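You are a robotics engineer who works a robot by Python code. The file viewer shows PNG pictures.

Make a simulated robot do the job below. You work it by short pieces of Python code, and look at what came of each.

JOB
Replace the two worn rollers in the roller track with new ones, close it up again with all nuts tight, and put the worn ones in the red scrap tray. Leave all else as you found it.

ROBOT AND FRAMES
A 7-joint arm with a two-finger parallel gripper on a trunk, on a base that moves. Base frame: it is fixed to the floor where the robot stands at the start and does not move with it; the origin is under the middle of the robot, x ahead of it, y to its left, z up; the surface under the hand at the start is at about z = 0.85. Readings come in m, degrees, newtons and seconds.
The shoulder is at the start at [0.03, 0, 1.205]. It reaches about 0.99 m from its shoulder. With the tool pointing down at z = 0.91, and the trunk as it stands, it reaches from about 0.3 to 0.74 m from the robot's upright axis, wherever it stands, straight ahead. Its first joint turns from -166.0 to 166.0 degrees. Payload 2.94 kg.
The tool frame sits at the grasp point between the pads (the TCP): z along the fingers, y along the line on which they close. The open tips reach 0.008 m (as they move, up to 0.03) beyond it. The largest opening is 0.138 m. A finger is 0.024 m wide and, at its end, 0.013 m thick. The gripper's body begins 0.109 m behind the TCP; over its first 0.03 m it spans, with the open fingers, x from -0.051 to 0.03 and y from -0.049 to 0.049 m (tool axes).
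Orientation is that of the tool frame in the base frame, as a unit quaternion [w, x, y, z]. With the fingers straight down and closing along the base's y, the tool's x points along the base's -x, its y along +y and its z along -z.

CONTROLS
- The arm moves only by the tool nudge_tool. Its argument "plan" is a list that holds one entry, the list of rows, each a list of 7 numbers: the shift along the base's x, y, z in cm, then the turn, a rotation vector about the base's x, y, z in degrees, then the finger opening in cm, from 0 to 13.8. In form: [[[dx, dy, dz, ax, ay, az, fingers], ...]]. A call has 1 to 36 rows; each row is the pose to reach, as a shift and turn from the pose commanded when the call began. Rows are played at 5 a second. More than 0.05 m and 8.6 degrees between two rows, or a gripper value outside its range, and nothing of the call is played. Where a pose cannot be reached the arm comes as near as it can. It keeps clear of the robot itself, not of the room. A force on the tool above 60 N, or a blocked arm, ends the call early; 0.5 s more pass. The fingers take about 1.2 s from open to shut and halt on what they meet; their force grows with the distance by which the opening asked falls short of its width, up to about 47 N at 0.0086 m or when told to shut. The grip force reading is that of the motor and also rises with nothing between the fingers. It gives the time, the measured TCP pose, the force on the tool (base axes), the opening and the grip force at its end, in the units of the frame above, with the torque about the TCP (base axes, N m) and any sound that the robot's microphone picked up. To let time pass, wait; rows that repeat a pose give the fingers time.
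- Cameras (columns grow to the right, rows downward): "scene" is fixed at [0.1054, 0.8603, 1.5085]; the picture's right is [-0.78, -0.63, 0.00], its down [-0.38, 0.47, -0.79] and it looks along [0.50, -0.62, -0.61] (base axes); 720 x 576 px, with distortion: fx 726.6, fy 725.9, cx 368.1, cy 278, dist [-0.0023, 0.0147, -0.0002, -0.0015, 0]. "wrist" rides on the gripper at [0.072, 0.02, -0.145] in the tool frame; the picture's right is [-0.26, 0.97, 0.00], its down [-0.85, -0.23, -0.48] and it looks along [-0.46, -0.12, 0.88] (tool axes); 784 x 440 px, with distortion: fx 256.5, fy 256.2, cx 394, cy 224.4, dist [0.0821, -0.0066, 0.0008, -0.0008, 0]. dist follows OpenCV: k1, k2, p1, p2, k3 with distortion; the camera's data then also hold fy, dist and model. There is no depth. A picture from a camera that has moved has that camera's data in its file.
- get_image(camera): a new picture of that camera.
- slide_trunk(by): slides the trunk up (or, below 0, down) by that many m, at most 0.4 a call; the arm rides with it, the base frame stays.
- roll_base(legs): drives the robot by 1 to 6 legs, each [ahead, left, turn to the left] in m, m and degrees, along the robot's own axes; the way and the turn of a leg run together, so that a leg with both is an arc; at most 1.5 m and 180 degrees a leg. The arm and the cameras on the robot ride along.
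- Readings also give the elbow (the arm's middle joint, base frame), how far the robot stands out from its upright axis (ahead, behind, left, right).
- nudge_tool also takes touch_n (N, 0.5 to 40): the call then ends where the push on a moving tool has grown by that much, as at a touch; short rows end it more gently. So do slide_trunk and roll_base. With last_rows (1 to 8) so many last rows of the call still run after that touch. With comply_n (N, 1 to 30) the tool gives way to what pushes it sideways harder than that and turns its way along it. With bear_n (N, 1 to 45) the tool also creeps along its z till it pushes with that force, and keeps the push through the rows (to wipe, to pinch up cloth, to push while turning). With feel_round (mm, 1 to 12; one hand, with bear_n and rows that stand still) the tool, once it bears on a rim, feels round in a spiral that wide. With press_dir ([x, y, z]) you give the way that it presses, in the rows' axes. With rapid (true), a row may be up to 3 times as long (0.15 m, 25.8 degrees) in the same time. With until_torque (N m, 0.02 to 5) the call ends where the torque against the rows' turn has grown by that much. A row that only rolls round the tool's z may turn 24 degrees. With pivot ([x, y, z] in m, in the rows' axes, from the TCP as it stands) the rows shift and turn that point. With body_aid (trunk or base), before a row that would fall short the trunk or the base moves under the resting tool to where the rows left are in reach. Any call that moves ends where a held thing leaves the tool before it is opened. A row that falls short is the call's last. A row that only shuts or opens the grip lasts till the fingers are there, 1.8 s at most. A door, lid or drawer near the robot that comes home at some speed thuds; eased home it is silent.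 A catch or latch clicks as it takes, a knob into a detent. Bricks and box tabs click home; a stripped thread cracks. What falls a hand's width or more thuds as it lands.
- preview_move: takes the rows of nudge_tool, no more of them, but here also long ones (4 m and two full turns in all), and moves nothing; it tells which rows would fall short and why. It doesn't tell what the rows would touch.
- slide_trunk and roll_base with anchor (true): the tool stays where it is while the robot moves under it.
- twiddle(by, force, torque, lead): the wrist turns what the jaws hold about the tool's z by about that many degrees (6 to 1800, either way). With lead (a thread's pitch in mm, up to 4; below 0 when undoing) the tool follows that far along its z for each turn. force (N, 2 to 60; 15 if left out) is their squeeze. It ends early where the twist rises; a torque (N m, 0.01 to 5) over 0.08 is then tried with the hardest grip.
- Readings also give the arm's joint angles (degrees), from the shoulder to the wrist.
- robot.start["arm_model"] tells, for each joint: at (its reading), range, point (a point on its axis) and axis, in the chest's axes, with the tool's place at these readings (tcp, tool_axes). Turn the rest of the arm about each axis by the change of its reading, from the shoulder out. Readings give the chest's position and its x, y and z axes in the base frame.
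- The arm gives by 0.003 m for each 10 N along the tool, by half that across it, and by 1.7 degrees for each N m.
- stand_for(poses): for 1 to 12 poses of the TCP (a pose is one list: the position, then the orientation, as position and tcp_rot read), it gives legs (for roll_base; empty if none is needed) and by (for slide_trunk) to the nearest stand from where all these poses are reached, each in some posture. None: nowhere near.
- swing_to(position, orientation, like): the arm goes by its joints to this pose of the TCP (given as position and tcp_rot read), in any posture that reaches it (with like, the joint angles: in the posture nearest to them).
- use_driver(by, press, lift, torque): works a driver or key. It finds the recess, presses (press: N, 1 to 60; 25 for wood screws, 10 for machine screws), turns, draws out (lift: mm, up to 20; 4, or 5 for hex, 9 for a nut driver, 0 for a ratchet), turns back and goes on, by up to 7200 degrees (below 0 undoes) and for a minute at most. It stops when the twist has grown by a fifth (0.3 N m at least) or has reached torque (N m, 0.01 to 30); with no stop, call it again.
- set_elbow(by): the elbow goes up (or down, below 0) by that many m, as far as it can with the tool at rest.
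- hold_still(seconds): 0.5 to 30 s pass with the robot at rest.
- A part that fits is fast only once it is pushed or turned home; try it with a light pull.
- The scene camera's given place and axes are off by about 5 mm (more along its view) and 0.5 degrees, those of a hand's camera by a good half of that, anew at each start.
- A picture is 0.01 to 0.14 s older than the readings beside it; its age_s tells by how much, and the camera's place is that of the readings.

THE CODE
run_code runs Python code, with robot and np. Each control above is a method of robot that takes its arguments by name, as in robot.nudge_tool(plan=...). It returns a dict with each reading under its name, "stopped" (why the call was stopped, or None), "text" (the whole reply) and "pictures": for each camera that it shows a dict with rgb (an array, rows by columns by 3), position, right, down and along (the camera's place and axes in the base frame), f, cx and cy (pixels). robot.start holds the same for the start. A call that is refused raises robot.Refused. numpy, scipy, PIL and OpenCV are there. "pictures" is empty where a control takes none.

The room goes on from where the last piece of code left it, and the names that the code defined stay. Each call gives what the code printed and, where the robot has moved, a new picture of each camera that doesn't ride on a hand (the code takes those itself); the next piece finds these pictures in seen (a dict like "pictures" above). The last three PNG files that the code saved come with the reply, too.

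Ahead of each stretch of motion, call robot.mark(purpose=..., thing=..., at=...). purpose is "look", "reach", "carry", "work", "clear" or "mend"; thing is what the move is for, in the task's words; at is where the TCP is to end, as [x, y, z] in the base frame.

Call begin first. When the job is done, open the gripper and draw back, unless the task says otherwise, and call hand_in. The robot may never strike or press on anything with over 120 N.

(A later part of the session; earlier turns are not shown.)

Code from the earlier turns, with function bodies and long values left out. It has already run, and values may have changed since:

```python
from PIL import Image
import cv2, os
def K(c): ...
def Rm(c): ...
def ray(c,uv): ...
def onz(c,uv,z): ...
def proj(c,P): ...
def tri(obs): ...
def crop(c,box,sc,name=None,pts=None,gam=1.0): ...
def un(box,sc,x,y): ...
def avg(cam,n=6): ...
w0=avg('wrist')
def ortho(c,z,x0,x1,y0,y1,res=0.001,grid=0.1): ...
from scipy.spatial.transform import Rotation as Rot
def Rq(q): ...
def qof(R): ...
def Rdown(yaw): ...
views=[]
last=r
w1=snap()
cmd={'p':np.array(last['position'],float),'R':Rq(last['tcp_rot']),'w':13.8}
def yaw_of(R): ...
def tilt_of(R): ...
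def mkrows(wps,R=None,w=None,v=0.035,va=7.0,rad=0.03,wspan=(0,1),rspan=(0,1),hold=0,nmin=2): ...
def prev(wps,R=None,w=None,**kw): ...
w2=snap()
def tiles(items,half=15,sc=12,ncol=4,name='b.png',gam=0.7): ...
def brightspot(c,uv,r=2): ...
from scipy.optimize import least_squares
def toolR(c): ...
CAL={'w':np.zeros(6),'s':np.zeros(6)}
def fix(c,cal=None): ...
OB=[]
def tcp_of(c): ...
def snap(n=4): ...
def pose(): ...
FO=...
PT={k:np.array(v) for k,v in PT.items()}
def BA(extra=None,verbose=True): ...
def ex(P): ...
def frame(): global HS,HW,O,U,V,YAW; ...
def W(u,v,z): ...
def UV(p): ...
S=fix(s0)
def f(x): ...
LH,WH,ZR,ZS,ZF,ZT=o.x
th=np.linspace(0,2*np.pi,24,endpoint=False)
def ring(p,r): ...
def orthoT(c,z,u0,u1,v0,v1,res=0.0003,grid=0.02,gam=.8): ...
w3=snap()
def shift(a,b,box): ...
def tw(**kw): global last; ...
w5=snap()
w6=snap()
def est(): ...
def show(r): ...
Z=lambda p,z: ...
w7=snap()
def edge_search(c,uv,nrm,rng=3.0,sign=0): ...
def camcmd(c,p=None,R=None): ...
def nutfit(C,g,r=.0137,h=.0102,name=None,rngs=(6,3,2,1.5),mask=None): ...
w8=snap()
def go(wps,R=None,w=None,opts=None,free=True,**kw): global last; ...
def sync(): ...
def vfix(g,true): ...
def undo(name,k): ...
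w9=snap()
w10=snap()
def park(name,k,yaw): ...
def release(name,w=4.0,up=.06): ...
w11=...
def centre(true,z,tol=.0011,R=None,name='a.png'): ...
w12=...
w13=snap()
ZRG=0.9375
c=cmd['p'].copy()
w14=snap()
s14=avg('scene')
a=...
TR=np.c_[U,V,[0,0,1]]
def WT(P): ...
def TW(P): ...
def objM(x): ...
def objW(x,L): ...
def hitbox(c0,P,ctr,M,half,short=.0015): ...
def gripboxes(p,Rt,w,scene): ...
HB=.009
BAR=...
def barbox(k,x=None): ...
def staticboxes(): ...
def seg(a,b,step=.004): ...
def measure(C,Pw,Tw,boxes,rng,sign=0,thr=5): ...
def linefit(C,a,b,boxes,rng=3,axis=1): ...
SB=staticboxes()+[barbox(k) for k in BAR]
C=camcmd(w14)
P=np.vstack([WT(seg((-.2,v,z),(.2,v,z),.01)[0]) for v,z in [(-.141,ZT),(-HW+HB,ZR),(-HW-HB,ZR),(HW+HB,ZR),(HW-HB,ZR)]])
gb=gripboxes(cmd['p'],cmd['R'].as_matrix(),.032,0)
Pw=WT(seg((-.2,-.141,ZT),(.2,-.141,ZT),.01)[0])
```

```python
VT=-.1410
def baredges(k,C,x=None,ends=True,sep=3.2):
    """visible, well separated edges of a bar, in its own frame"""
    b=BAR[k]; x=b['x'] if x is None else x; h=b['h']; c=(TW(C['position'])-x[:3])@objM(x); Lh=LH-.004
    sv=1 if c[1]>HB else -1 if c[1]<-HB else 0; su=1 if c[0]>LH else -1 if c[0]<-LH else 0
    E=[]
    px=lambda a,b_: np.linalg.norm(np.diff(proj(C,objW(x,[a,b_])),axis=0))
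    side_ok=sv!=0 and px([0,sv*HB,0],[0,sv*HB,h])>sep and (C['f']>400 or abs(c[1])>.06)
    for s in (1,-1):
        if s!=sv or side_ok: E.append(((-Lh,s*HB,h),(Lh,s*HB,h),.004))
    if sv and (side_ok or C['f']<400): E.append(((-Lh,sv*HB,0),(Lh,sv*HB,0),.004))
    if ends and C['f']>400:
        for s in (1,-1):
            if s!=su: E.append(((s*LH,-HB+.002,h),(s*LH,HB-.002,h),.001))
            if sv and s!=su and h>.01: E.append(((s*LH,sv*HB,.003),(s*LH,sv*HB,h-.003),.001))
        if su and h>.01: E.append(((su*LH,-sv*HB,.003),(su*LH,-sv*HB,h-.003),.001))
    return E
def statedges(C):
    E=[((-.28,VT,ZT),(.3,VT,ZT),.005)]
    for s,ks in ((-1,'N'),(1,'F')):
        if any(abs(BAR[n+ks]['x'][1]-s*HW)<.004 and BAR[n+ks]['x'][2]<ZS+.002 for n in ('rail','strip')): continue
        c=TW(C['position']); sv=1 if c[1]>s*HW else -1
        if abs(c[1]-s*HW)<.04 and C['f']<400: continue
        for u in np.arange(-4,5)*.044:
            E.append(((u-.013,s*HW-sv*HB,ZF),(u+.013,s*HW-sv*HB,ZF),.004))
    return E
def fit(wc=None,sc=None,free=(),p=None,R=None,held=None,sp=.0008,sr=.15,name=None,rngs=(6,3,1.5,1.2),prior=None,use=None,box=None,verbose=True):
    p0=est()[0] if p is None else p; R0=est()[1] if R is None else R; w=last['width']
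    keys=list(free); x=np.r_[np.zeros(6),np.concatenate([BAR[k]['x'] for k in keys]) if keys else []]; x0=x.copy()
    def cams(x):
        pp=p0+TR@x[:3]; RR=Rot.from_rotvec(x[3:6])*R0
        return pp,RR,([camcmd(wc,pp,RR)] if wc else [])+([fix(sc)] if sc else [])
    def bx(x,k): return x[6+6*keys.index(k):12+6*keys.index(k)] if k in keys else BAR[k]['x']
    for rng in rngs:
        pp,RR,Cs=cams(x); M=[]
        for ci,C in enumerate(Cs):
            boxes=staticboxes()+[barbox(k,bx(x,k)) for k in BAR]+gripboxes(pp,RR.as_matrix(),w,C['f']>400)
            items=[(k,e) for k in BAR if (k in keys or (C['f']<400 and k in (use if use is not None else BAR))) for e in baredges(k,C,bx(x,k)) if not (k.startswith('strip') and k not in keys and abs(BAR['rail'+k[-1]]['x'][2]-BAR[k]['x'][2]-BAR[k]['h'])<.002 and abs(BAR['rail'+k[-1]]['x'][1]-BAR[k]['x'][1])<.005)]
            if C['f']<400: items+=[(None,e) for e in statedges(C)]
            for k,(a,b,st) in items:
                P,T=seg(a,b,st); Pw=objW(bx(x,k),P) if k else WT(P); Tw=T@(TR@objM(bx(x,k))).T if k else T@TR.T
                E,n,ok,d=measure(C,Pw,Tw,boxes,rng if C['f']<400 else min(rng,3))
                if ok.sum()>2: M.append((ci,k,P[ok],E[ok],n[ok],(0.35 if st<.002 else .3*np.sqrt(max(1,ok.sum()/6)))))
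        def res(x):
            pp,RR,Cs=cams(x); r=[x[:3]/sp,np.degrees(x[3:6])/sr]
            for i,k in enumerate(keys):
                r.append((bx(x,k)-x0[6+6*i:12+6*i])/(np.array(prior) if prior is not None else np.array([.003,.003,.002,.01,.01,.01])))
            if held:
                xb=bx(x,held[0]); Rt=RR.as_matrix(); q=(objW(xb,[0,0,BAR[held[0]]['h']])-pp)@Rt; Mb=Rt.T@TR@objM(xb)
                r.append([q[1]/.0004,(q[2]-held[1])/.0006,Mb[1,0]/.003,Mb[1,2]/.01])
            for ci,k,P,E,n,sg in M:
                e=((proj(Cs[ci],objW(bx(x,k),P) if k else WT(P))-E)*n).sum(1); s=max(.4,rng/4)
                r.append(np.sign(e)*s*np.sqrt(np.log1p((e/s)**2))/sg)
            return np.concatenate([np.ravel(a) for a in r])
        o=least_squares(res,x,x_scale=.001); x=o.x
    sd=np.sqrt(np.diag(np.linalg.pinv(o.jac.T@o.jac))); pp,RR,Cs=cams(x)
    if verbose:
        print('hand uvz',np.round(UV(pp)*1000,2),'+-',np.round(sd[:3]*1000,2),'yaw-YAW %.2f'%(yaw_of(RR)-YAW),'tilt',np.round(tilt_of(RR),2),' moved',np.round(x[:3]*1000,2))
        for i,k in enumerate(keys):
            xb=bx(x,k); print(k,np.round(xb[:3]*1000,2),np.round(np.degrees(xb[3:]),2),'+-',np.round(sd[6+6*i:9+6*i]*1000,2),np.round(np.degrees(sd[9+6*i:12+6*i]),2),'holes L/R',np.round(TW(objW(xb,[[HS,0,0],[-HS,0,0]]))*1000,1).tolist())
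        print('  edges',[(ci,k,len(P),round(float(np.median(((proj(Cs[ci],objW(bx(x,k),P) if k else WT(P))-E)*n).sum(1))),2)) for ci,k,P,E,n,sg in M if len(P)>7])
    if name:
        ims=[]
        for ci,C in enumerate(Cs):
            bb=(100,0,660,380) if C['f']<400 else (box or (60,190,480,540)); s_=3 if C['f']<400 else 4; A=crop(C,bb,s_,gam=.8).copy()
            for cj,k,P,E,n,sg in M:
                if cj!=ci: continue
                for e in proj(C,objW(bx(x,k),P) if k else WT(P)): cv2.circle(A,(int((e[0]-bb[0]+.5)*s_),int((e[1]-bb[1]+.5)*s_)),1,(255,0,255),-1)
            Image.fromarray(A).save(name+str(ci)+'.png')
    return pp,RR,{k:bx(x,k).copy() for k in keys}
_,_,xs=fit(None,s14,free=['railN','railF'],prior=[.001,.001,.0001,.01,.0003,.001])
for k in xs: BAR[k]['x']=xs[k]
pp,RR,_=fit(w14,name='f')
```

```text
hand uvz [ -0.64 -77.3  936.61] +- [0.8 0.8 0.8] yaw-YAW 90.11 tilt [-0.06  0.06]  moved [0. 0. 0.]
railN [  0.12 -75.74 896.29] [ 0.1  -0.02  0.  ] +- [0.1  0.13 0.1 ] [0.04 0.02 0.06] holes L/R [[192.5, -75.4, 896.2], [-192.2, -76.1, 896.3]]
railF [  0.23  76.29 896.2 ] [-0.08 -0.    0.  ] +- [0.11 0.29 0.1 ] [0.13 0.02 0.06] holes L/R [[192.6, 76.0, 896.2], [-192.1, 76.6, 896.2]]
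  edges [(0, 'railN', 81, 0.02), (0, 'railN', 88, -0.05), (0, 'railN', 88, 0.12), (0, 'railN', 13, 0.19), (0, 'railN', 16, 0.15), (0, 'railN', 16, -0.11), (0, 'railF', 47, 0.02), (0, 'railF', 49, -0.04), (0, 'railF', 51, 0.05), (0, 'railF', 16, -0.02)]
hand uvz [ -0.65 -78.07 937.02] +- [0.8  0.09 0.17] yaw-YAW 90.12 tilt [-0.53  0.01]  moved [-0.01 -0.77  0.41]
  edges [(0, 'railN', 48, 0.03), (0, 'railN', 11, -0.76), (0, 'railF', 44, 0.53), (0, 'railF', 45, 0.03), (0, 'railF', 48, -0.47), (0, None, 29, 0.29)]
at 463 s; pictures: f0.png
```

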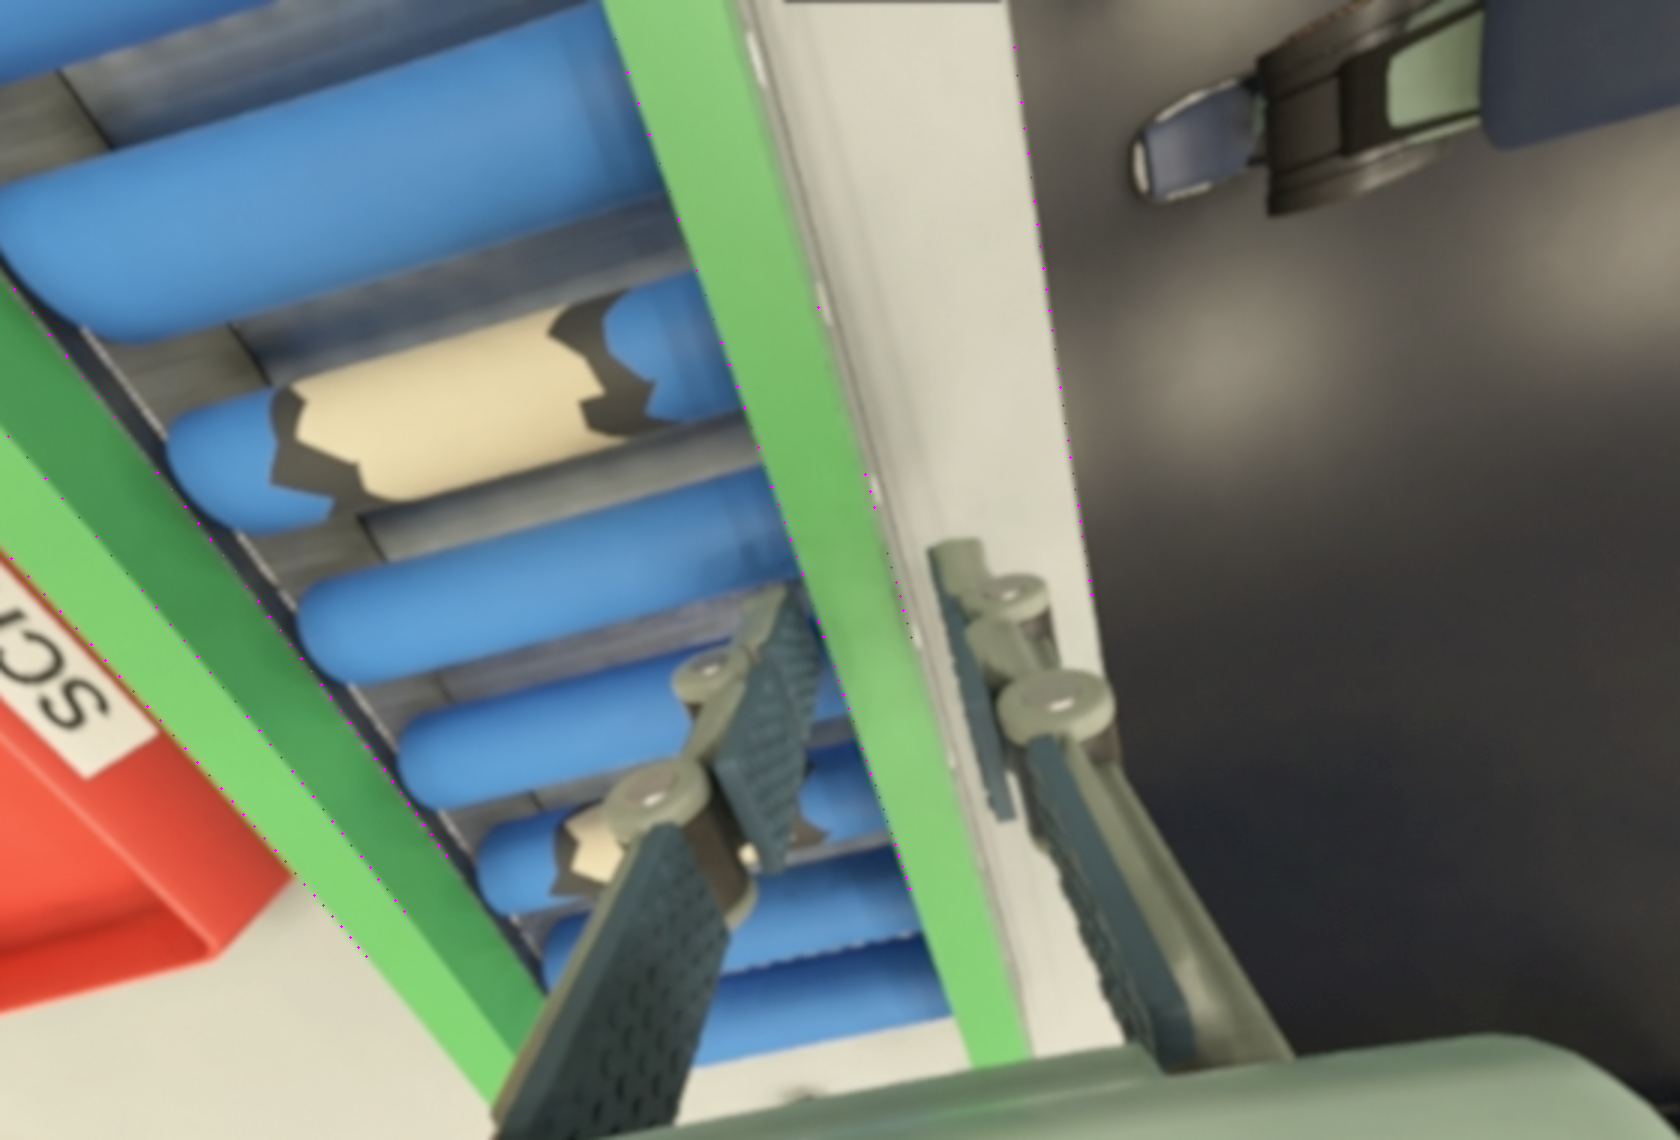

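```python
for c in views: c['tcp'],c['Rt']=tcp_of(c)
w0['width']=.138
print(len(views))
def view_edges(c,pp,RR,rng):
    C=camcmd(c,pp,RR); boxes=staticboxes()+[barbox(k) for k in BAR]+gripboxes(pp,RR.as_matrix(),c['width'],False)
    boxes+=[(PT[k]+[0,0,0],TR,np.array([.018,.018,.016])) for k in ('NL','NR','FL','FR')]
    M=[]; cu=TW(C['position'])
    items=[(None,((-.28,VT,ZT),(.3,VT,ZT),.005))]
    for k in ('railN','railF'):
        cv_=cu[1]-BAR[k]['x'][1]; sv=np.sign(cv_); h=BAR[k]['h']
        items.append((k,((-.2,-sv*HB,h),(.2,-sv*HB,h),.005)))
        if abs(cv_)>.05: items.append((k,((-.2,sv*HB,h),(.2,sv*HB,h),.005)))
    for k,(a,b,st) in items:
        P,T=seg(a,b,st); Pw=objW(BAR[k]['x'],P) if k else WT(P)
        E,n,ok,d=measure(C,Pw,T@TR.T,boxes,rng)
        if ok.sum()>4: M.append((Pw[ok],E[ok],n[ok],.25*np.sqrt(max(1,ok.sum()/4))))
    return M
def gcal(vs):
    names=[k for k in PT if k[0] in 'pt']; nv=len(vs); idx={id(c):i for i,c in enumerate(vs)}
    x=np.r_[CAL['w'],np.concatenate([PT[k] for k in names]),np.zeros(6*nv)]; o0=6+3*len(names)
    def vp(x,i): d=x[o0+6*i:o0+6*i+6]; return vs[i]['tcp']+d[:3],Rot.from_rotvec(d[3:])*Rot.from_matrix(vs[i]['Rt'])
    for rng in (5,2.5,1.5):
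        CAL['w']=x[:6].copy(); MM=[view_edges(c,*vp(x,i),rng) for i,c in enumerate(vs)]
        def res(x):
            CAL['w']=x[:6]; r=[x[:3]/.003,np.degrees(x[3:6])/.3]; P={k:x[6+3*i:9+3*i] for i,k in enumerate(names)}
            ps=[vp(x,i) for i in range(nv)]; Cs=[camcmd(c,*ps[i]) for i,c in enumerate(vs)]
            for i in range(nv):
                d=x[o0+6*i:o0+6*i+6]; r+=[d[:3]/.0007,np.degrees(d[3:])/.1]
                for Pw,E,n,sg in MM[i]:
                    e=((proj(Cs[i],Pw)-E)*n).sum(1); s=max(.4,rng/4); r.append(np.sign(e)*s*np.sqrt(np.log1p((e/s)**2))/sg)
            for c,k,uv,sg in OB:
                if id(c) in idx: r.append((proj(Cs[idx[id(c)]],PT[k])[0]-uv)/.4)
            for c,v,k,s2_,uv,sg in FO:
                pp,RR=ps[idx[id(v)]]; r.append((proj(Cs[idx[id(c)]] if id(c) in idx else S,pp+RR.apply(P[k]*[s2_[0],s2_[1],1]))[0]-uv)/sg)
            r.append([(P['pd50'][0]-P['pdO'][0])/.0001,(P['pp50'][0]-P['ppO'][0])/.0001,(P['tip50'][0]-P['tipO'][0])/.0001,(P['tipO'][2]-.008)/.0005])
            return np.concatenate([np.ravel(a) for a in r])
        o=least_squares(res,x,x_scale=.001,max_nfev=8); x=o.x
    CAL['w']=x[:6].copy(); sd=np.sqrt(np.diag(np.linalg.pinv(o.jac.T@o.jac)))
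    print('cost',o.cost,x[:3]*1000,np.degrees(x[3:6]),'+-',sd[:3]*1000,np.degrees(sd[3:6]))
    for i,c in enumerate(vs):
        d=x[o0+6*i:o0+6*i+6]; print(i,'yaw %.0f'%yaw_of(Rot.from_matrix(c['Rt'])),np.round(d[:3]*1000,2),np.round(np.degrees(d[3:]),2),[round(float(np.median(((proj(camcmd(c,*vp(x,i)),Pw)-E)*n).sum(1))),2) for Pw,E,n,sg in MM[i]])
    print({k:x[6+3*i:9+3*i] for i,k in enumerate(names)})
    return x
calw_old=CAL['w'].copy()
vs=[w0,w1,w2,w3,w5,w6,w7,w8,w9,w10,w11,w12,w13,w14]
xg=gcal(vs)
```

```text
21
cost 97.40755415258832 [0.5408 1.6754 1.4773] [-0.3059 -0.0878  0.2165] +- [0.2331 0.1522 0.2565] [0.0395 0.0478 0.0302]
0 yaw -0 [-0.21  0.15  0.37] [-0.14  0.03 -0.02] [0.47, 0.18, -0.05, -0.17, -0.01]
1 yaw -8 [-0.62  0.4   0.51] [ 0.   -0.03 -0.05] [-0.35, 0.29, 0.1, -0.02, -0.03]
2 yaw -8 [ 0.2  -0.18 -0.49] [-0.06  0.04 -0.1 ] [-0.15, 0.23, 0.09, 0.09, 0.06]
3 yaw -8 [ 0.26 -0.04 -1.8 ] [-0.01  0.05  0.07] [-0.08, 0.17, -0.13, 0.04, 0.05]
4 yaw -135 [-0.93  0.13  0.27] [0.   0.05 0.07] [0.04, 0.01, -0.0]
5 yaw -134 [-1.4   0.2   0.46] [0.03 0.07 0.02] [0.06, 0.01, 0.01]
6 yaw 122 [-0.24  0.03  0.16] [0.01 0.01 0.01] [0.0]
7 yaw 37 [-0.64  0.09 -0.31] [ 0.02  0.01 -0.06] [0.02, -0.02]
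8 yaw 37 [ 0.42 -0.06  0.21] [ 0.02 -0.01 -0.05] [-0.03, -0.01]
9 yaw -162 [ 0.44 -0.06 -0.66] [-0.07 -0.06  0.01] [-0.24, 0.22, 0.06, -0.04]
10 yaw -173 [ 0.06 -0.01 -0.22] [-0.02 -0.04  0.05] [-0.32, 0.27, 0.05, -0.02]
11 yaw -158 [-0.04  0.01  0.67] [ 0.04  0.12 -0.06] [1.25, 0.01, -0.09]
12 yaw 82 [ 0. -0. -0.] [ 0. -0. -0.] []
13 yaw 82 [-0.68  0.09  0.61] [ 0.01  0.34 -0.01] [0.31, -0.22, 0.3, -0.12]
{'pd50': array([ 0.013 ,  0.0391, -0.0078]), 'pp50': array([ 0.013 ,  0.0402, -0.0478]), 'tip50': array([0.0118, 0.0258, 0.0296]), 'pdO': array([ 0.013 ,  0.083 , -0.0293]), 'ppO': array([ 0.0129,  0.0841, -0.0694]), 'tipO': array([0.0118, 0.07  , 0.0081])}
at 463 s; pictures: none, as the robot has not moved
```

```python
def adopt(pp,RR,axes=(0,1,1)):
    """take the fitted pose as where the hand really is"""
    d=(UV(pp)-UV(cmd['p']))*np.array(axes); cmd['p']=cmd['p']+TR@d; cmd['n']=np.array([6.,6,6])
    dy=(yaw_of(RR)-yaw_of(cmd['R'])+180)%360-180; cmd['R']=Rot.from_euler('z',dy*0.7,degrees=True)*cmd['R']
pp,RR,_=fit(w14)
adopt(pp,RR)
robot.mark(purpose='reach',thing='near green rail',at=W(0,-HW,ZRG).tolist())
go([W(0.0002,-HW-.0002,ZRG)],Rdown(YAW+90),w=0.0,wspan=(.4,1),nmin=4,hold=3,free=False)
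w15=snap(); s15=avg('scene')
pp,RR,xs=fit(w15,s15,free=['railN'],prior=[.001,.001,.0001,.01,.0003,.001])
print(last['mean force'])
```

```text
hand uvz [ -0.65 -78.09 936.98] +- [0.8  0.09 0.17] yaw-YAW 90.09 tilt [-0.48 -0.01]  moved [-0.01 -0.79  0.38]
  edges [(0, 'railN', 48, 0.05), (0, 'railN', 12, -0.77), (0, 'railF', 44, 0.48), (0, 'railF', 45, 0.03), (0, 'railF', 48, -0.48), (0, None, 29, 0.26)]
t 465.4 est [0.5219 0.4505 0.937 ] uv [  0.7 -74.9 937. ] cmd [  0.2 -76.1 937.5] yaw 82.01 tilt [-0.15  0.  ] F [-0.8, -0.5, 0.3] M [0.01, -0.02, -0.02] w 0.0179 g 47.5 J [-0.7, 36.2, 30.9, 115.9, -30.9, 36.1, -37.4] stop: None
    ['mean force: [-1.61, -0.26, -0.1]']
hand uvz [  0.7  -75.03 937.93] +- [0.8  0.16 0.16] yaw-YAW 90.13 tilt [-0.59  0.02]  moved [-0.01 -0.1   0.92]
railN [  0.24 -74.62 896.45] [ 0.1  -0.03  0.  ] +- [0.1  0.12 0.09] [0.04 0.02 0.06] holes L/R [[192.6, -74.3, 896.3], [-192.1, -75.0, 896.6]]
  edges [(0, 'railN', 25, -0.1), (0, 'railN', 23, -0.05), (0, 'railF', 47, 0.58), (0, 'railF', 48, 0.06), (0, 'railF', 51, -0.51), (0, None, 35, 0.25), (1, 'railN', 84, 0.1), (1, 'railN', 88, -0.02), (1, 'railN', 93, 0.67), (1, 'railN', 13, 0.33), (1, 'railN', 15, 0.01), (1, 'railN', 16, -0.12)]
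[-1.61, -0.26, -0.1]
at 465 s; pictures: scene
```

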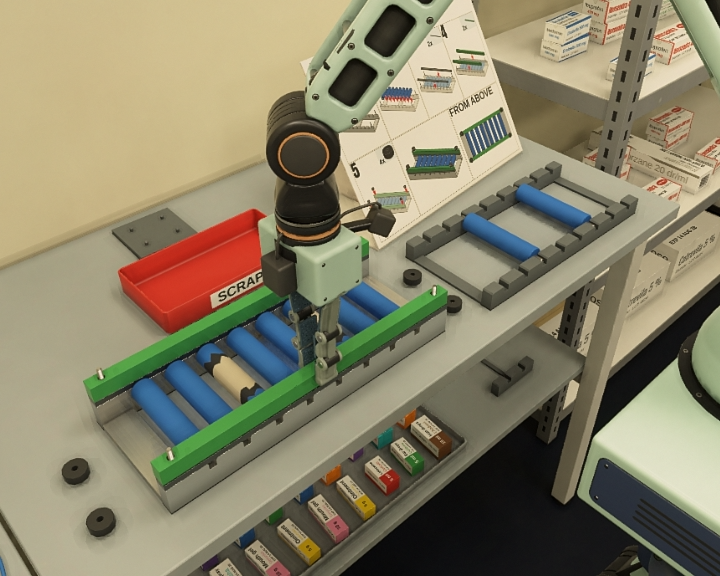

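```python
robot.mark(purpose='carry',thing='near green rail',at=W(0,-.123,.890).tolist())
c=UV(cmd['p'])
r=go([W(c[0],c[1]-.0005,ZRG+.046)],opts=dict(touch_n=15),v=.005,free=False)
w16=snap(); s16=avg('scene')
BAR['railN']['x']=np.array([0,-HW,ZS+.046,0,0,0])
pp,RR,xs=fit(w16,s16,free=['railN'],held=('railN',.0193),name='f')
```

```text
t 468.1 est [0.5236 0.4511 0.9836] uv [  1.6 -73.3 983.6] cmd [  0.2 -76.6 983.5] yaw 82.03 tilt [-0.09 -0.02] F [-0.2, -0.5, -1.3] M [0.03, -0.01, -0.01] w 0.0179 g 47.1 J [2.6, 31.0, 35.0, 115.1, -26.2, 41.8, -41.2] stop: None
hand uvz [  1.56 -74.16 984.43] +- [0.8  0.2  0.18] yaw-YAW 90.14 tilt [-0.34 -0.02]  moved [ 0.   -0.86  0.81]
railN [  1.09 -73.96 943.58] [ 0.03 -0.08 -0.  ] +- [0.13 0.21 0.28] [0.05 0.07 0.26] holes L/R [[193.4, -73.9, 943.3], [-191.2, -74.1, 943.8]]
  edges [(0, 'railN', 25, 0.06), (0, 'railN', 25, -0.05), (0, 'railF', 56, 0.02), (0, 'railF', 52, 0.11), (0, 'railF', 56, -0.17), (0, 'stripN', 23, -0.13), (0, None, 43, 0.27), (1, 'railN', 84, -0.04), (1, 'railN', 88, -0.12), (1, 'railN', 93, 0.43), (1, 'railN', 13, -0.03), (1, 'railN', 16, -0.03), (1, 'railN', 16, -0.01)]
at 468 s; pictures: scene, f0.png, f1.png
```

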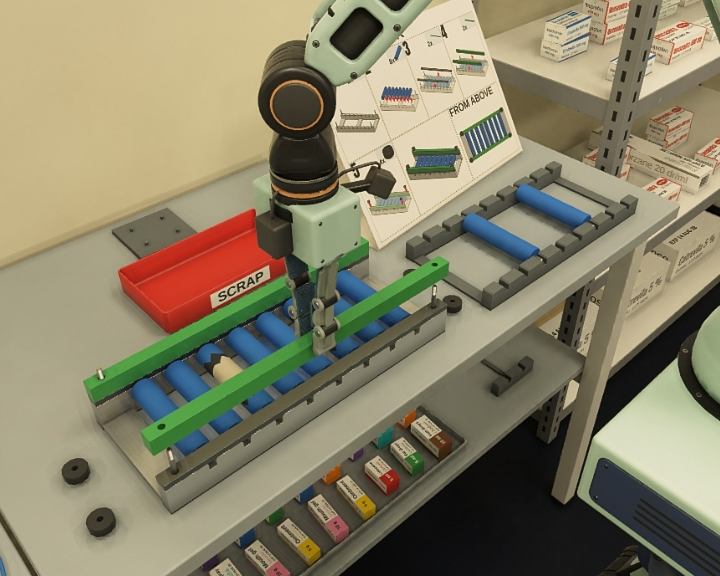

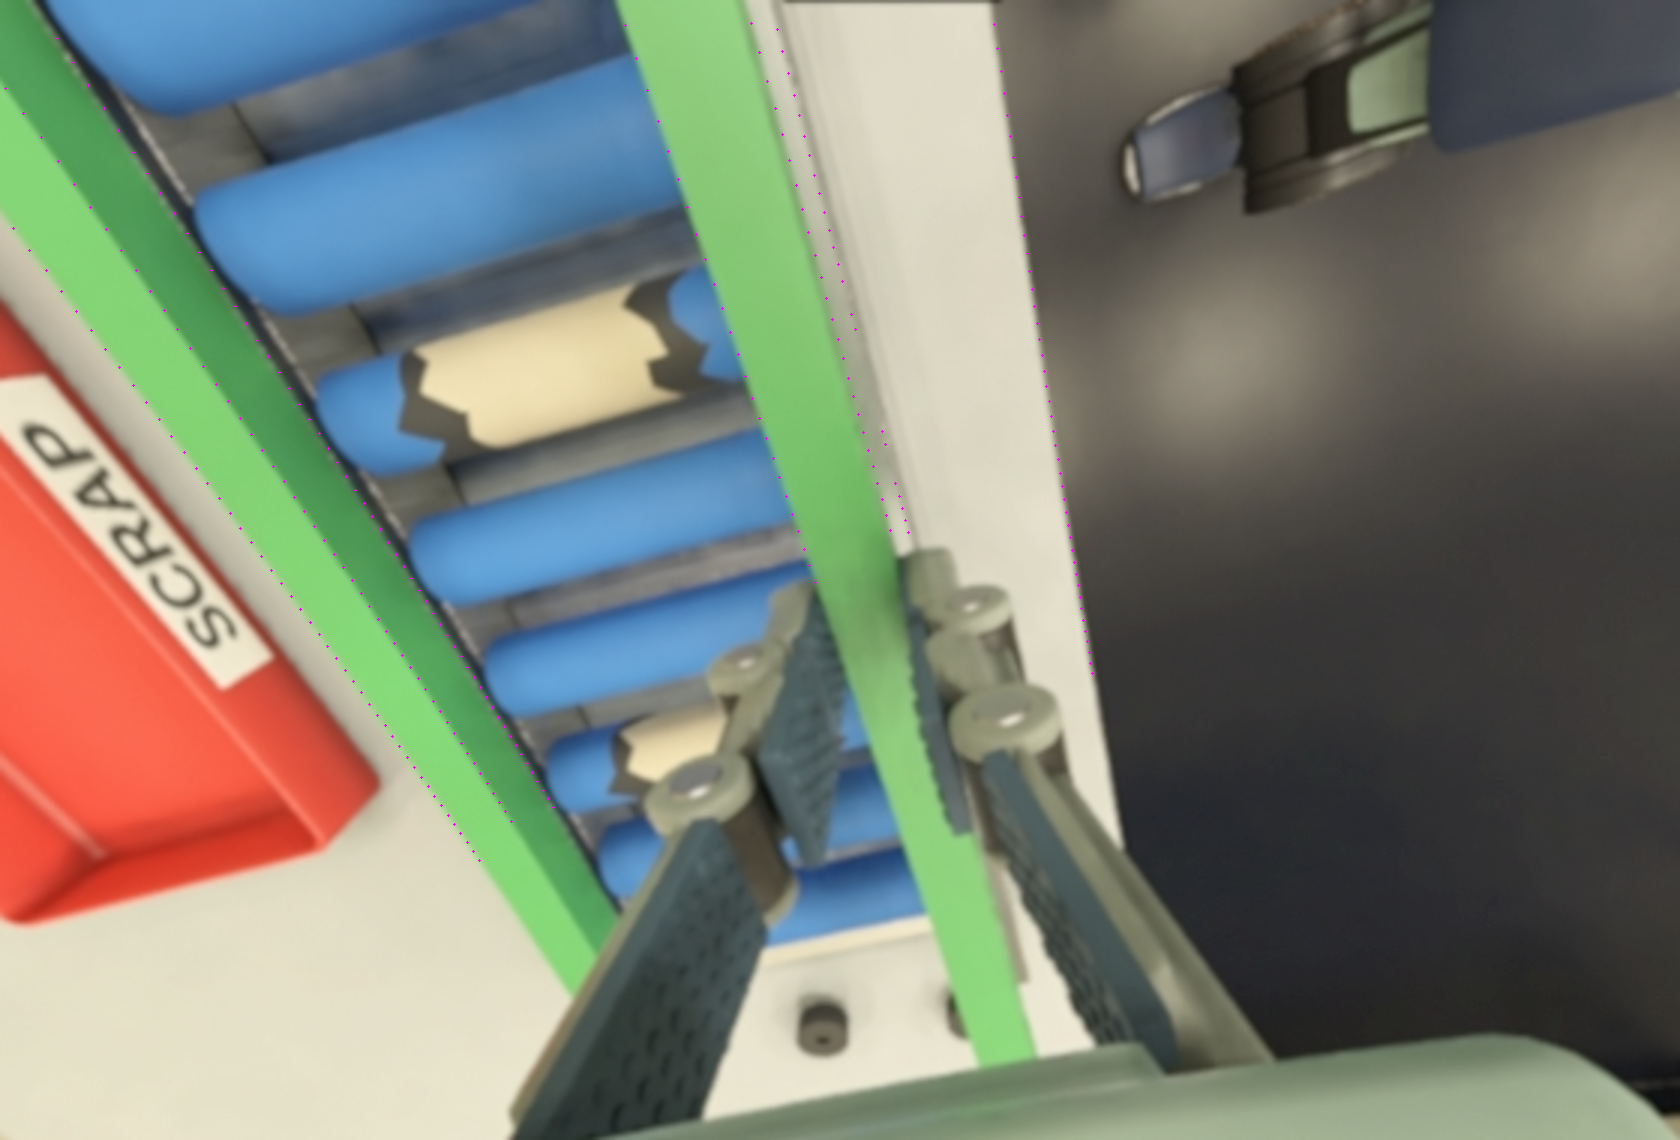

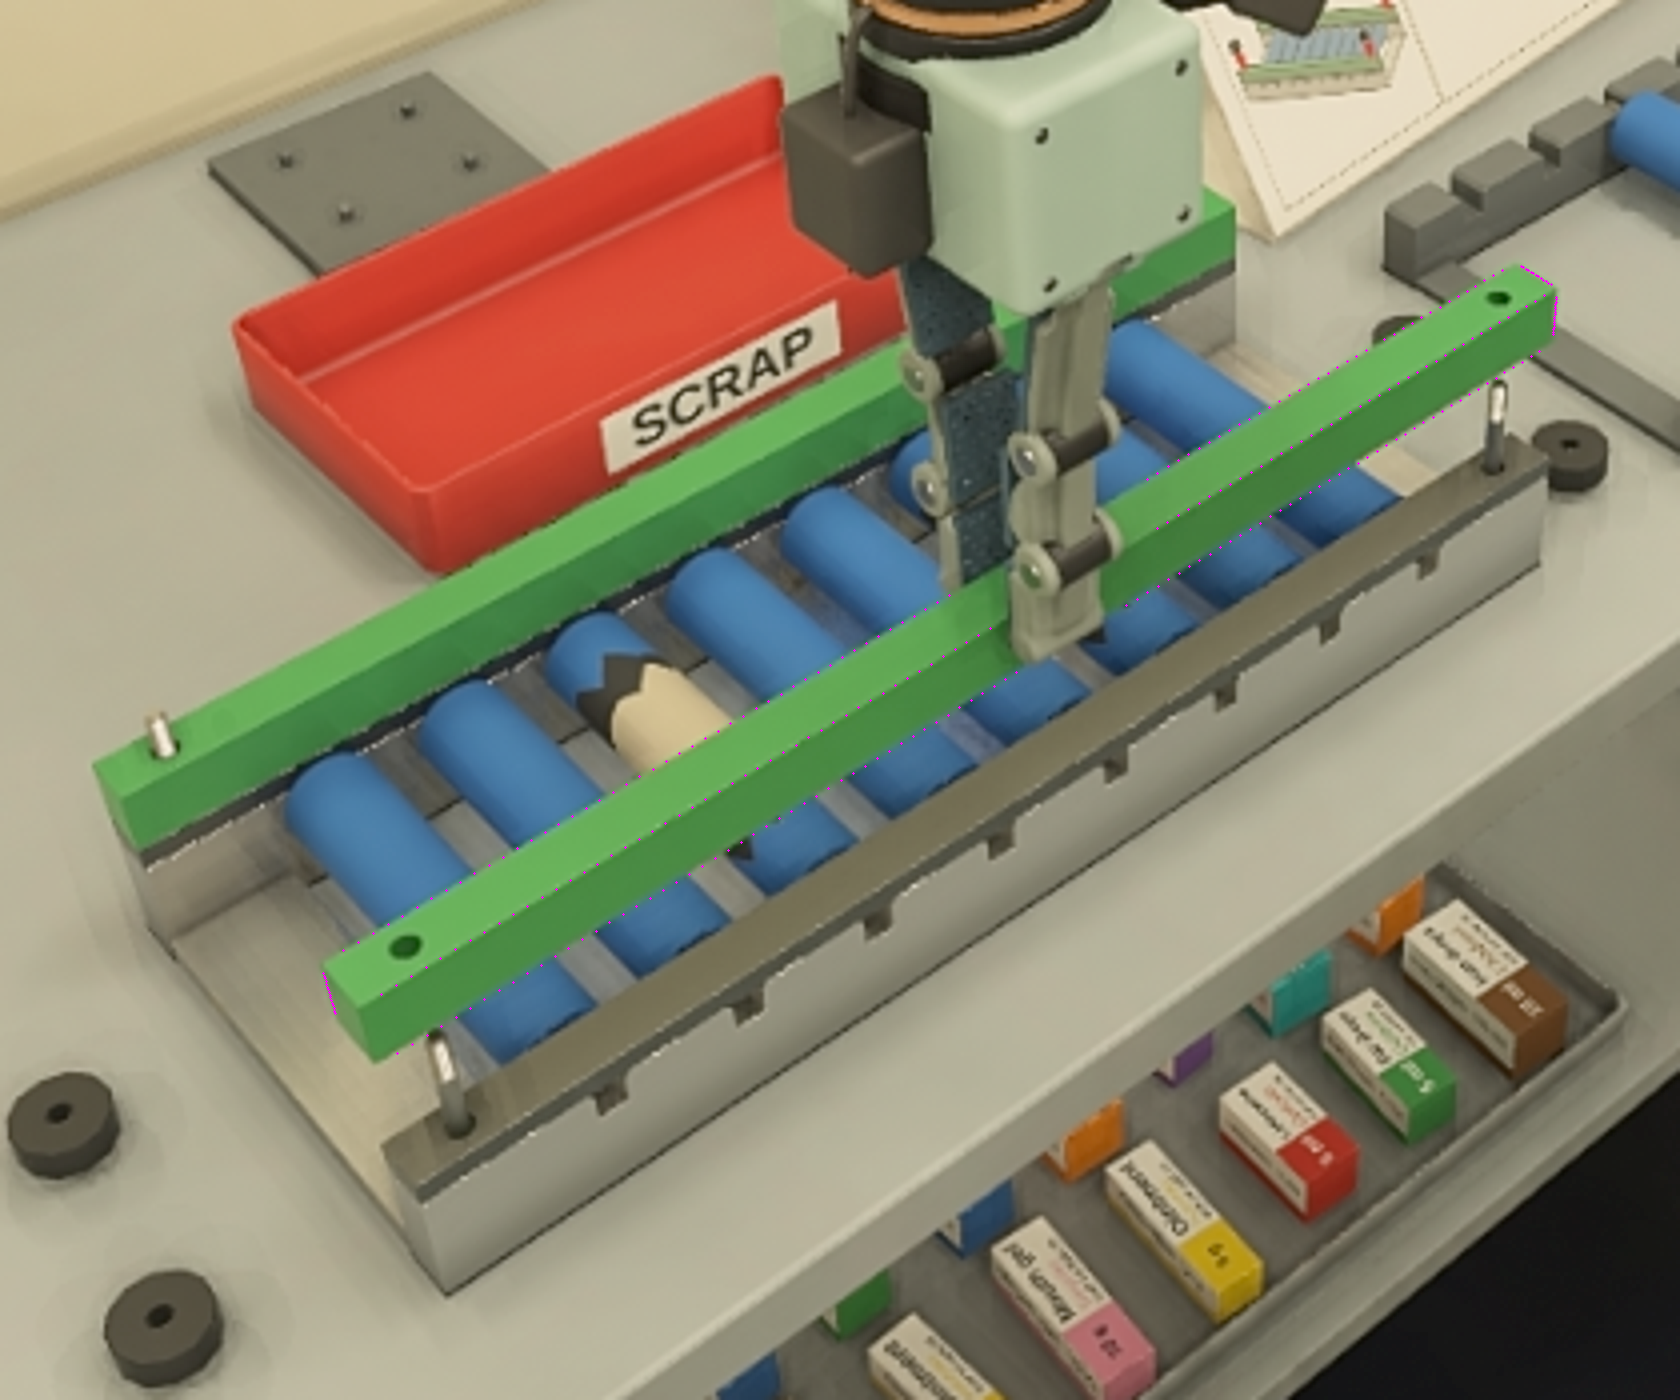

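```python
adopt(pp,RR,axes=(.7,.7,.7))
VN=-.123
r=go([W(0,VN,cmd['p'][2]),W(0,VN,.897)],Rdown(YAW+90),rad=.012,v=.022)
r=go([Z(cmd['p'],.885)],opts=dict(touch_n=3),v=.003)
w17=snap(); s17=avg('scene')
BAR['railN']['x']=np.array([0,VN,ZT,0,0,0])
pp,RR,xs=fit(w17,s17,free=['railN'],held=('railN',.0187),name='f')
```

```text
t 470.3 est [0.4757 0.4573 0.8971] uv [   1.  -121.7  897.1] cmd [   0.1 -122.8  897. ] yaw 82.05 tilt [-0.09 -0.02] F [0.8, 0.6, -1.1] M [0.0, 0.01, 0.01] w 0.0179 g 47.3 J [-6.3, 37.2, 26.3, 124.2, -37.0, 26.4, -27.9] stop: None
t 472.1 est [0.4745 0.4557 0.8884] uv [  -0.8 -122.6  888.4] cmd [   0.1 -122.8  888.4] yaw 82.00 tilt [-0.09  0.04] F [-0.6, -1.0, 1.0] M [0.0, 0.0, 0.01] w 0.0179 g 46.9 J [-7.2, 38.3, 25.1, 124.1, -37.9, 25.3, -27.2] stop: stopped in row 7: the force on the tool changed by as much as was asked; the commanded pose now lies on the row's line, as far along as the tool got
    ["stopped in row 7: the force on the tool changed by as much as was asked; the commanded pose now lies on the row's line, as far along as the tool got"]
hand uvz [  -0.77 -122.92  888.79] +- [0.8  0.1  0.17] yaw-YAW 90.12 tilt [-0.27 -0.04]  moved [ 0.01 -0.34  0.36]
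railN [  -0.85 -122.99  849.16] [-0.02 -0.06  0.16] +- [0.11 0.14 0.26] [0.04 0.07 0.24] holes L/R [[191.5, -123.1, 849.0], [-193.2, -122.9, 849.4]]
  edges [(0, 'railN', 25, -0.08), (0, 'railN', 25, -0.01), (0, 'railF', 27, 0.08), (0, 'railF', 32, 0.07), (0, 'railF', 39, -0.38), (0, 'stripN', 30, 0.29), (0, 'stripN', 24, -0.16), (0, 'stripN', 22, -0.02), (0, None, 19, 0.12), (1, 'railN', 81, -0.05), (1, 'railN', 89, -0.01), (1, 'railN', 89, 0.33), (1, 'railN', 13, 0.0), (1, 'railN', 16, 0.01), (1, 'railN', 16, -0.01)]
at 472 s; pictures: scene, f0.png, f1.png
```

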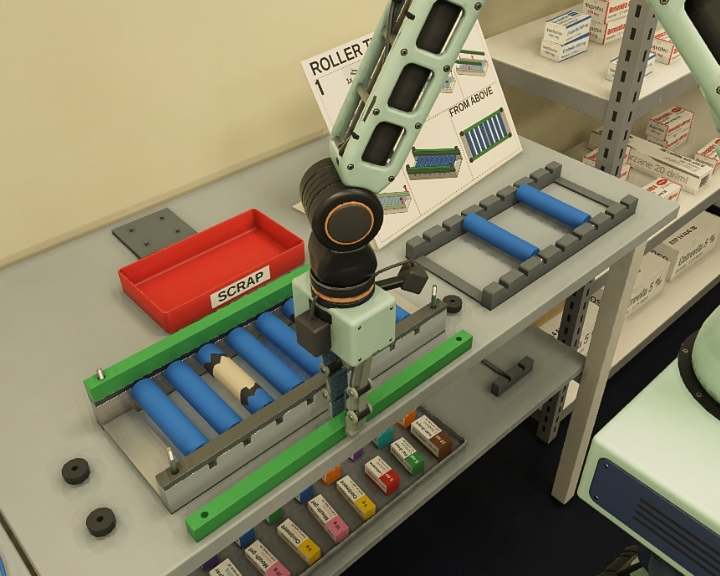

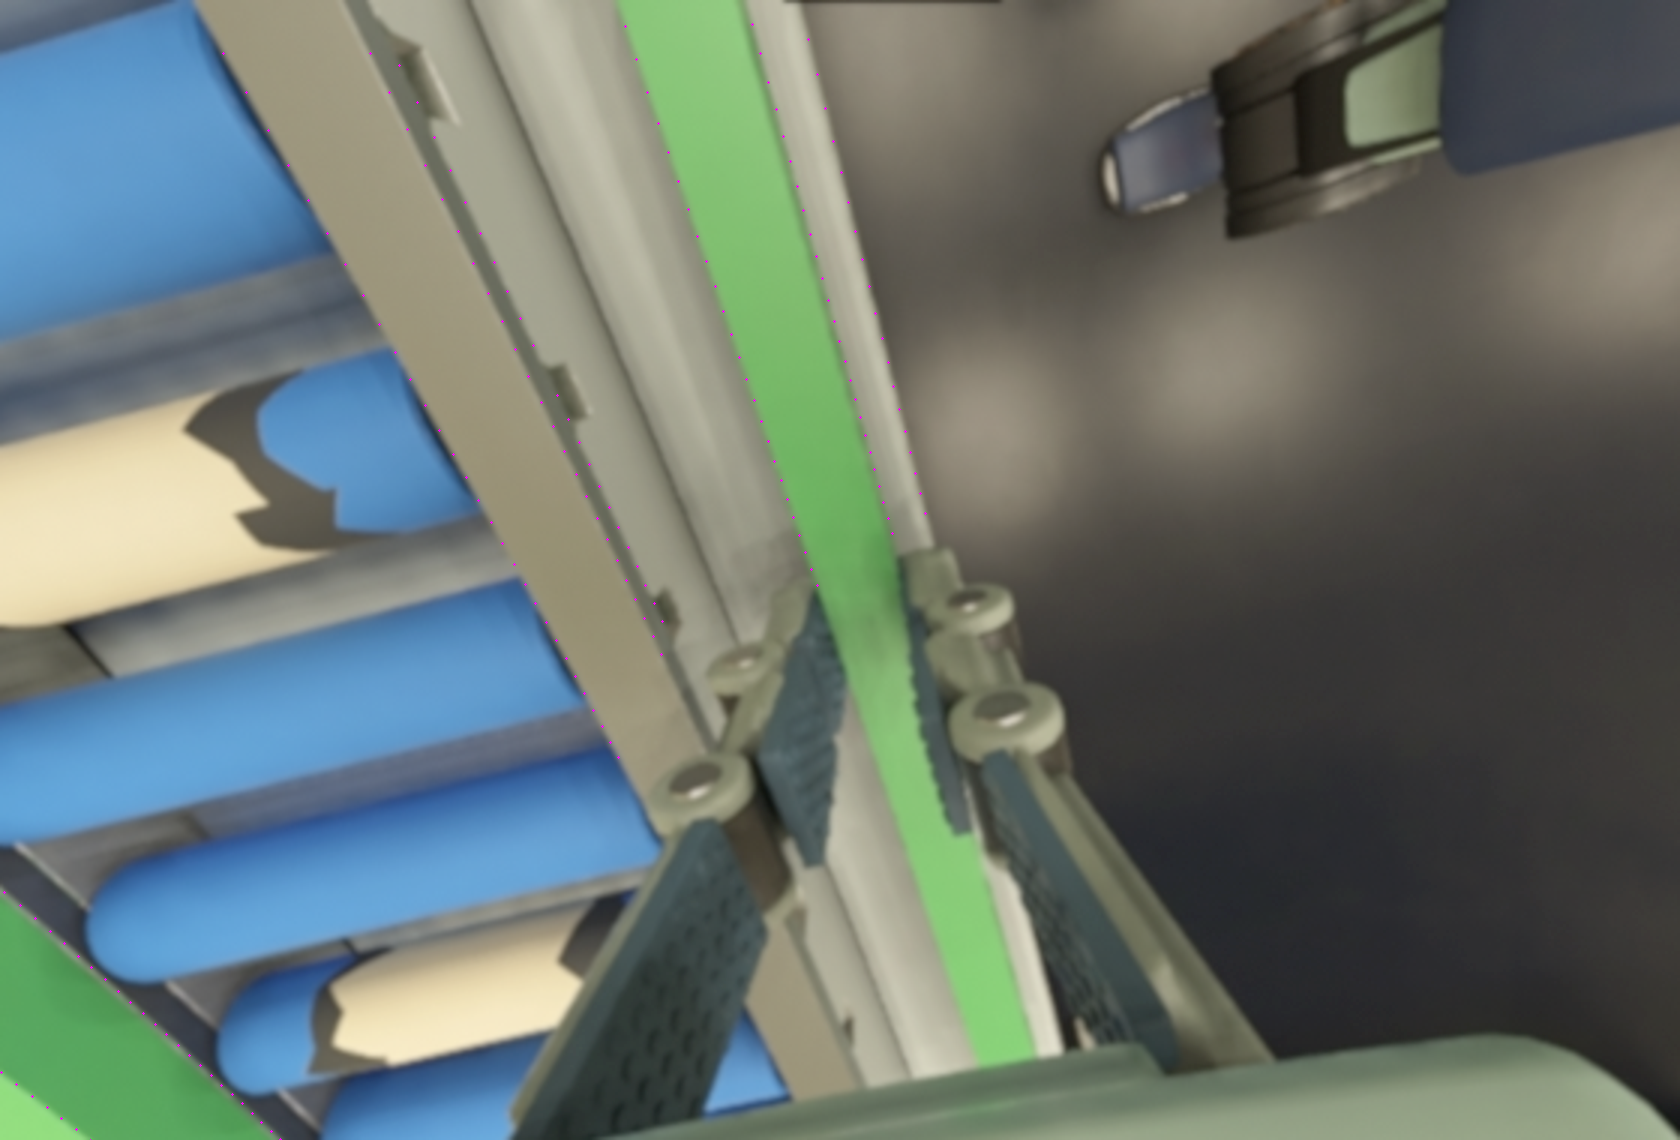

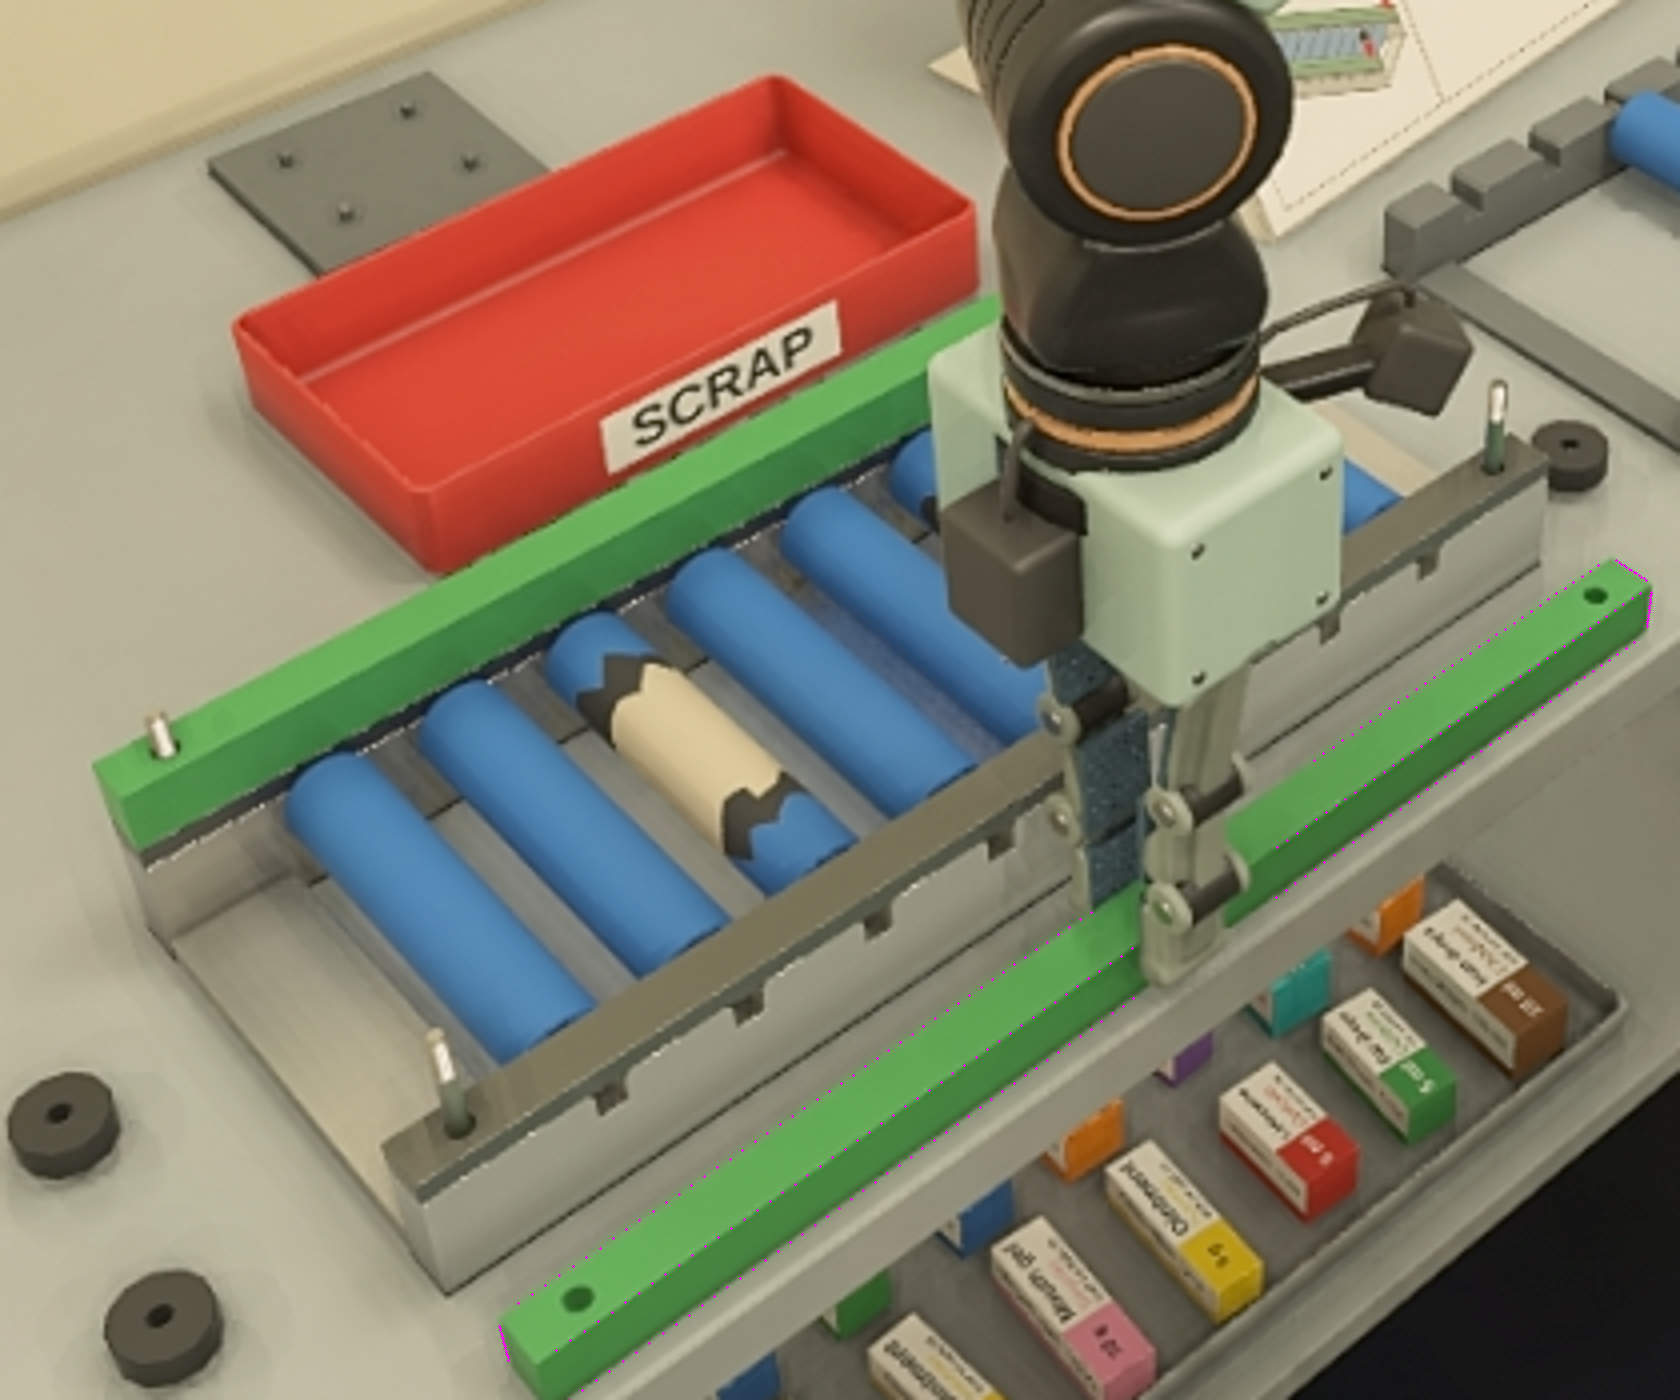

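```python
BAR['railN']['x']=xs['railN']; BAR['railN']['x'][2]=ZT; BAR['railN']['x'][4:]=0
p17,R17=pp,RR
def cyl_sil(C,a,b,r,side,n=14):
    t=np.linspace(0,1,n)[:,None]; P=a+t*(b-a); ax=(b-a)/np.linalg.norm(b-a)
    d=C['position']-P; d-=np.outer(d@ax,ax); L=np.linalg.norm(d,axis=1)[:,None]; e1=d/L; e2=np.cross(ax,e1)
    ca=r/L; N=ca*e1+side*np.sqrt(1-ca**2)*e2
    return P+r*N,np.tile(ax,(n,1)),N
def rollfit(Cs,gb,ids,v0=-.03,v1=.03):
    nu=len(ids); x=np.r_[.882,.0148,(np.array(ids)-3.5)*.044,np.zeros(len(Cs))]
    for rng in (3,2,1.5):
        M=[]
        for ci,C in enumerate(Cs):
            for j in range(nu):
                for sd in (1,-1):
                    u=x[2+j]+x[2+nu+ci]; P,T,N=cyl_sil(C,W(u,v0,x[0]),W(u,v1,x[0]),x[1],sd)
                    boxes=gb[ci]+[(W(uu,0,.882),TR,np.array([.0145,.065,.0145])) for k,uu in enumerate((np.arange(8)-3.5)*.044) if k!=ids[j]]
                    E,n,ok,d=measure(C,P,T,boxes,rng)
                    if ok.sum()>4: M.append((ci,j,sd,E,n,ok))
        def res(x):
            r=[x[2+nu:]/np.array([.00005]+[.0008]*(len(Cs)-1))]
            for ci,j,sd,E,n,ok in M:
                u=x[2+j]+x[2+nu+ci]; P,T,N=cyl_sil(Cs[ci],W(u,v0,x[0]),W(u,v1,x[0]),x[1],sd); r.append(((proj(Cs[ci],P)-E)*n).sum(1)[ok]/.5)
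            return np.concatenate(r)
        o=least_squares(res,x,x_scale=.001,loss='cauchy'); x=o.x
    print(np.round(x*1000,2),len(M),np.median(np.abs(o.fun))); return x
Cs=[fix(s17),camcmd(w17,p17,R17)]
gb=[gripboxes(p17,R17.as_matrix(),.018,True),gripboxes(p17,R17.as_matrix(),.018,False)]
x=rollfit(Cs,gb,list(range(8)))
x=rollfit([S,fix(w1)],[[],gripboxes(w1['tcp'],w1['Rt'],.138,False)],list(range(8)))
P=np.vstack([W(u,v,0)+np.c_[np.outer(np.cos(th),U)[:,:2]*x[1],x[0]+x[1]*np.sin(th)] for u in (np.arange(8)-3.5)*.044 for v in (.065,-.065)])
crop(fix(s17),(120,330,300,480),9,'a.png',pts=P,gam=.7);
crop(Cs[1],(0,100,380,380),4,'b.png',pts=P,gam=.7);
```

```text
[     882.         14.98 -1168520.4      -109.24      -65.27      -20.98
       22.99       67.        110.94      154.93        0.         -0.28] 14 0.1747145999406735
[ 880.26   14.8  -155.53 -111.05  -67.59  -22.58   21.32   65.29  109.62
  153.98   -0.      0.46] 26 0.277401300412464
at 472 s; pictures: a.png, b.png
```

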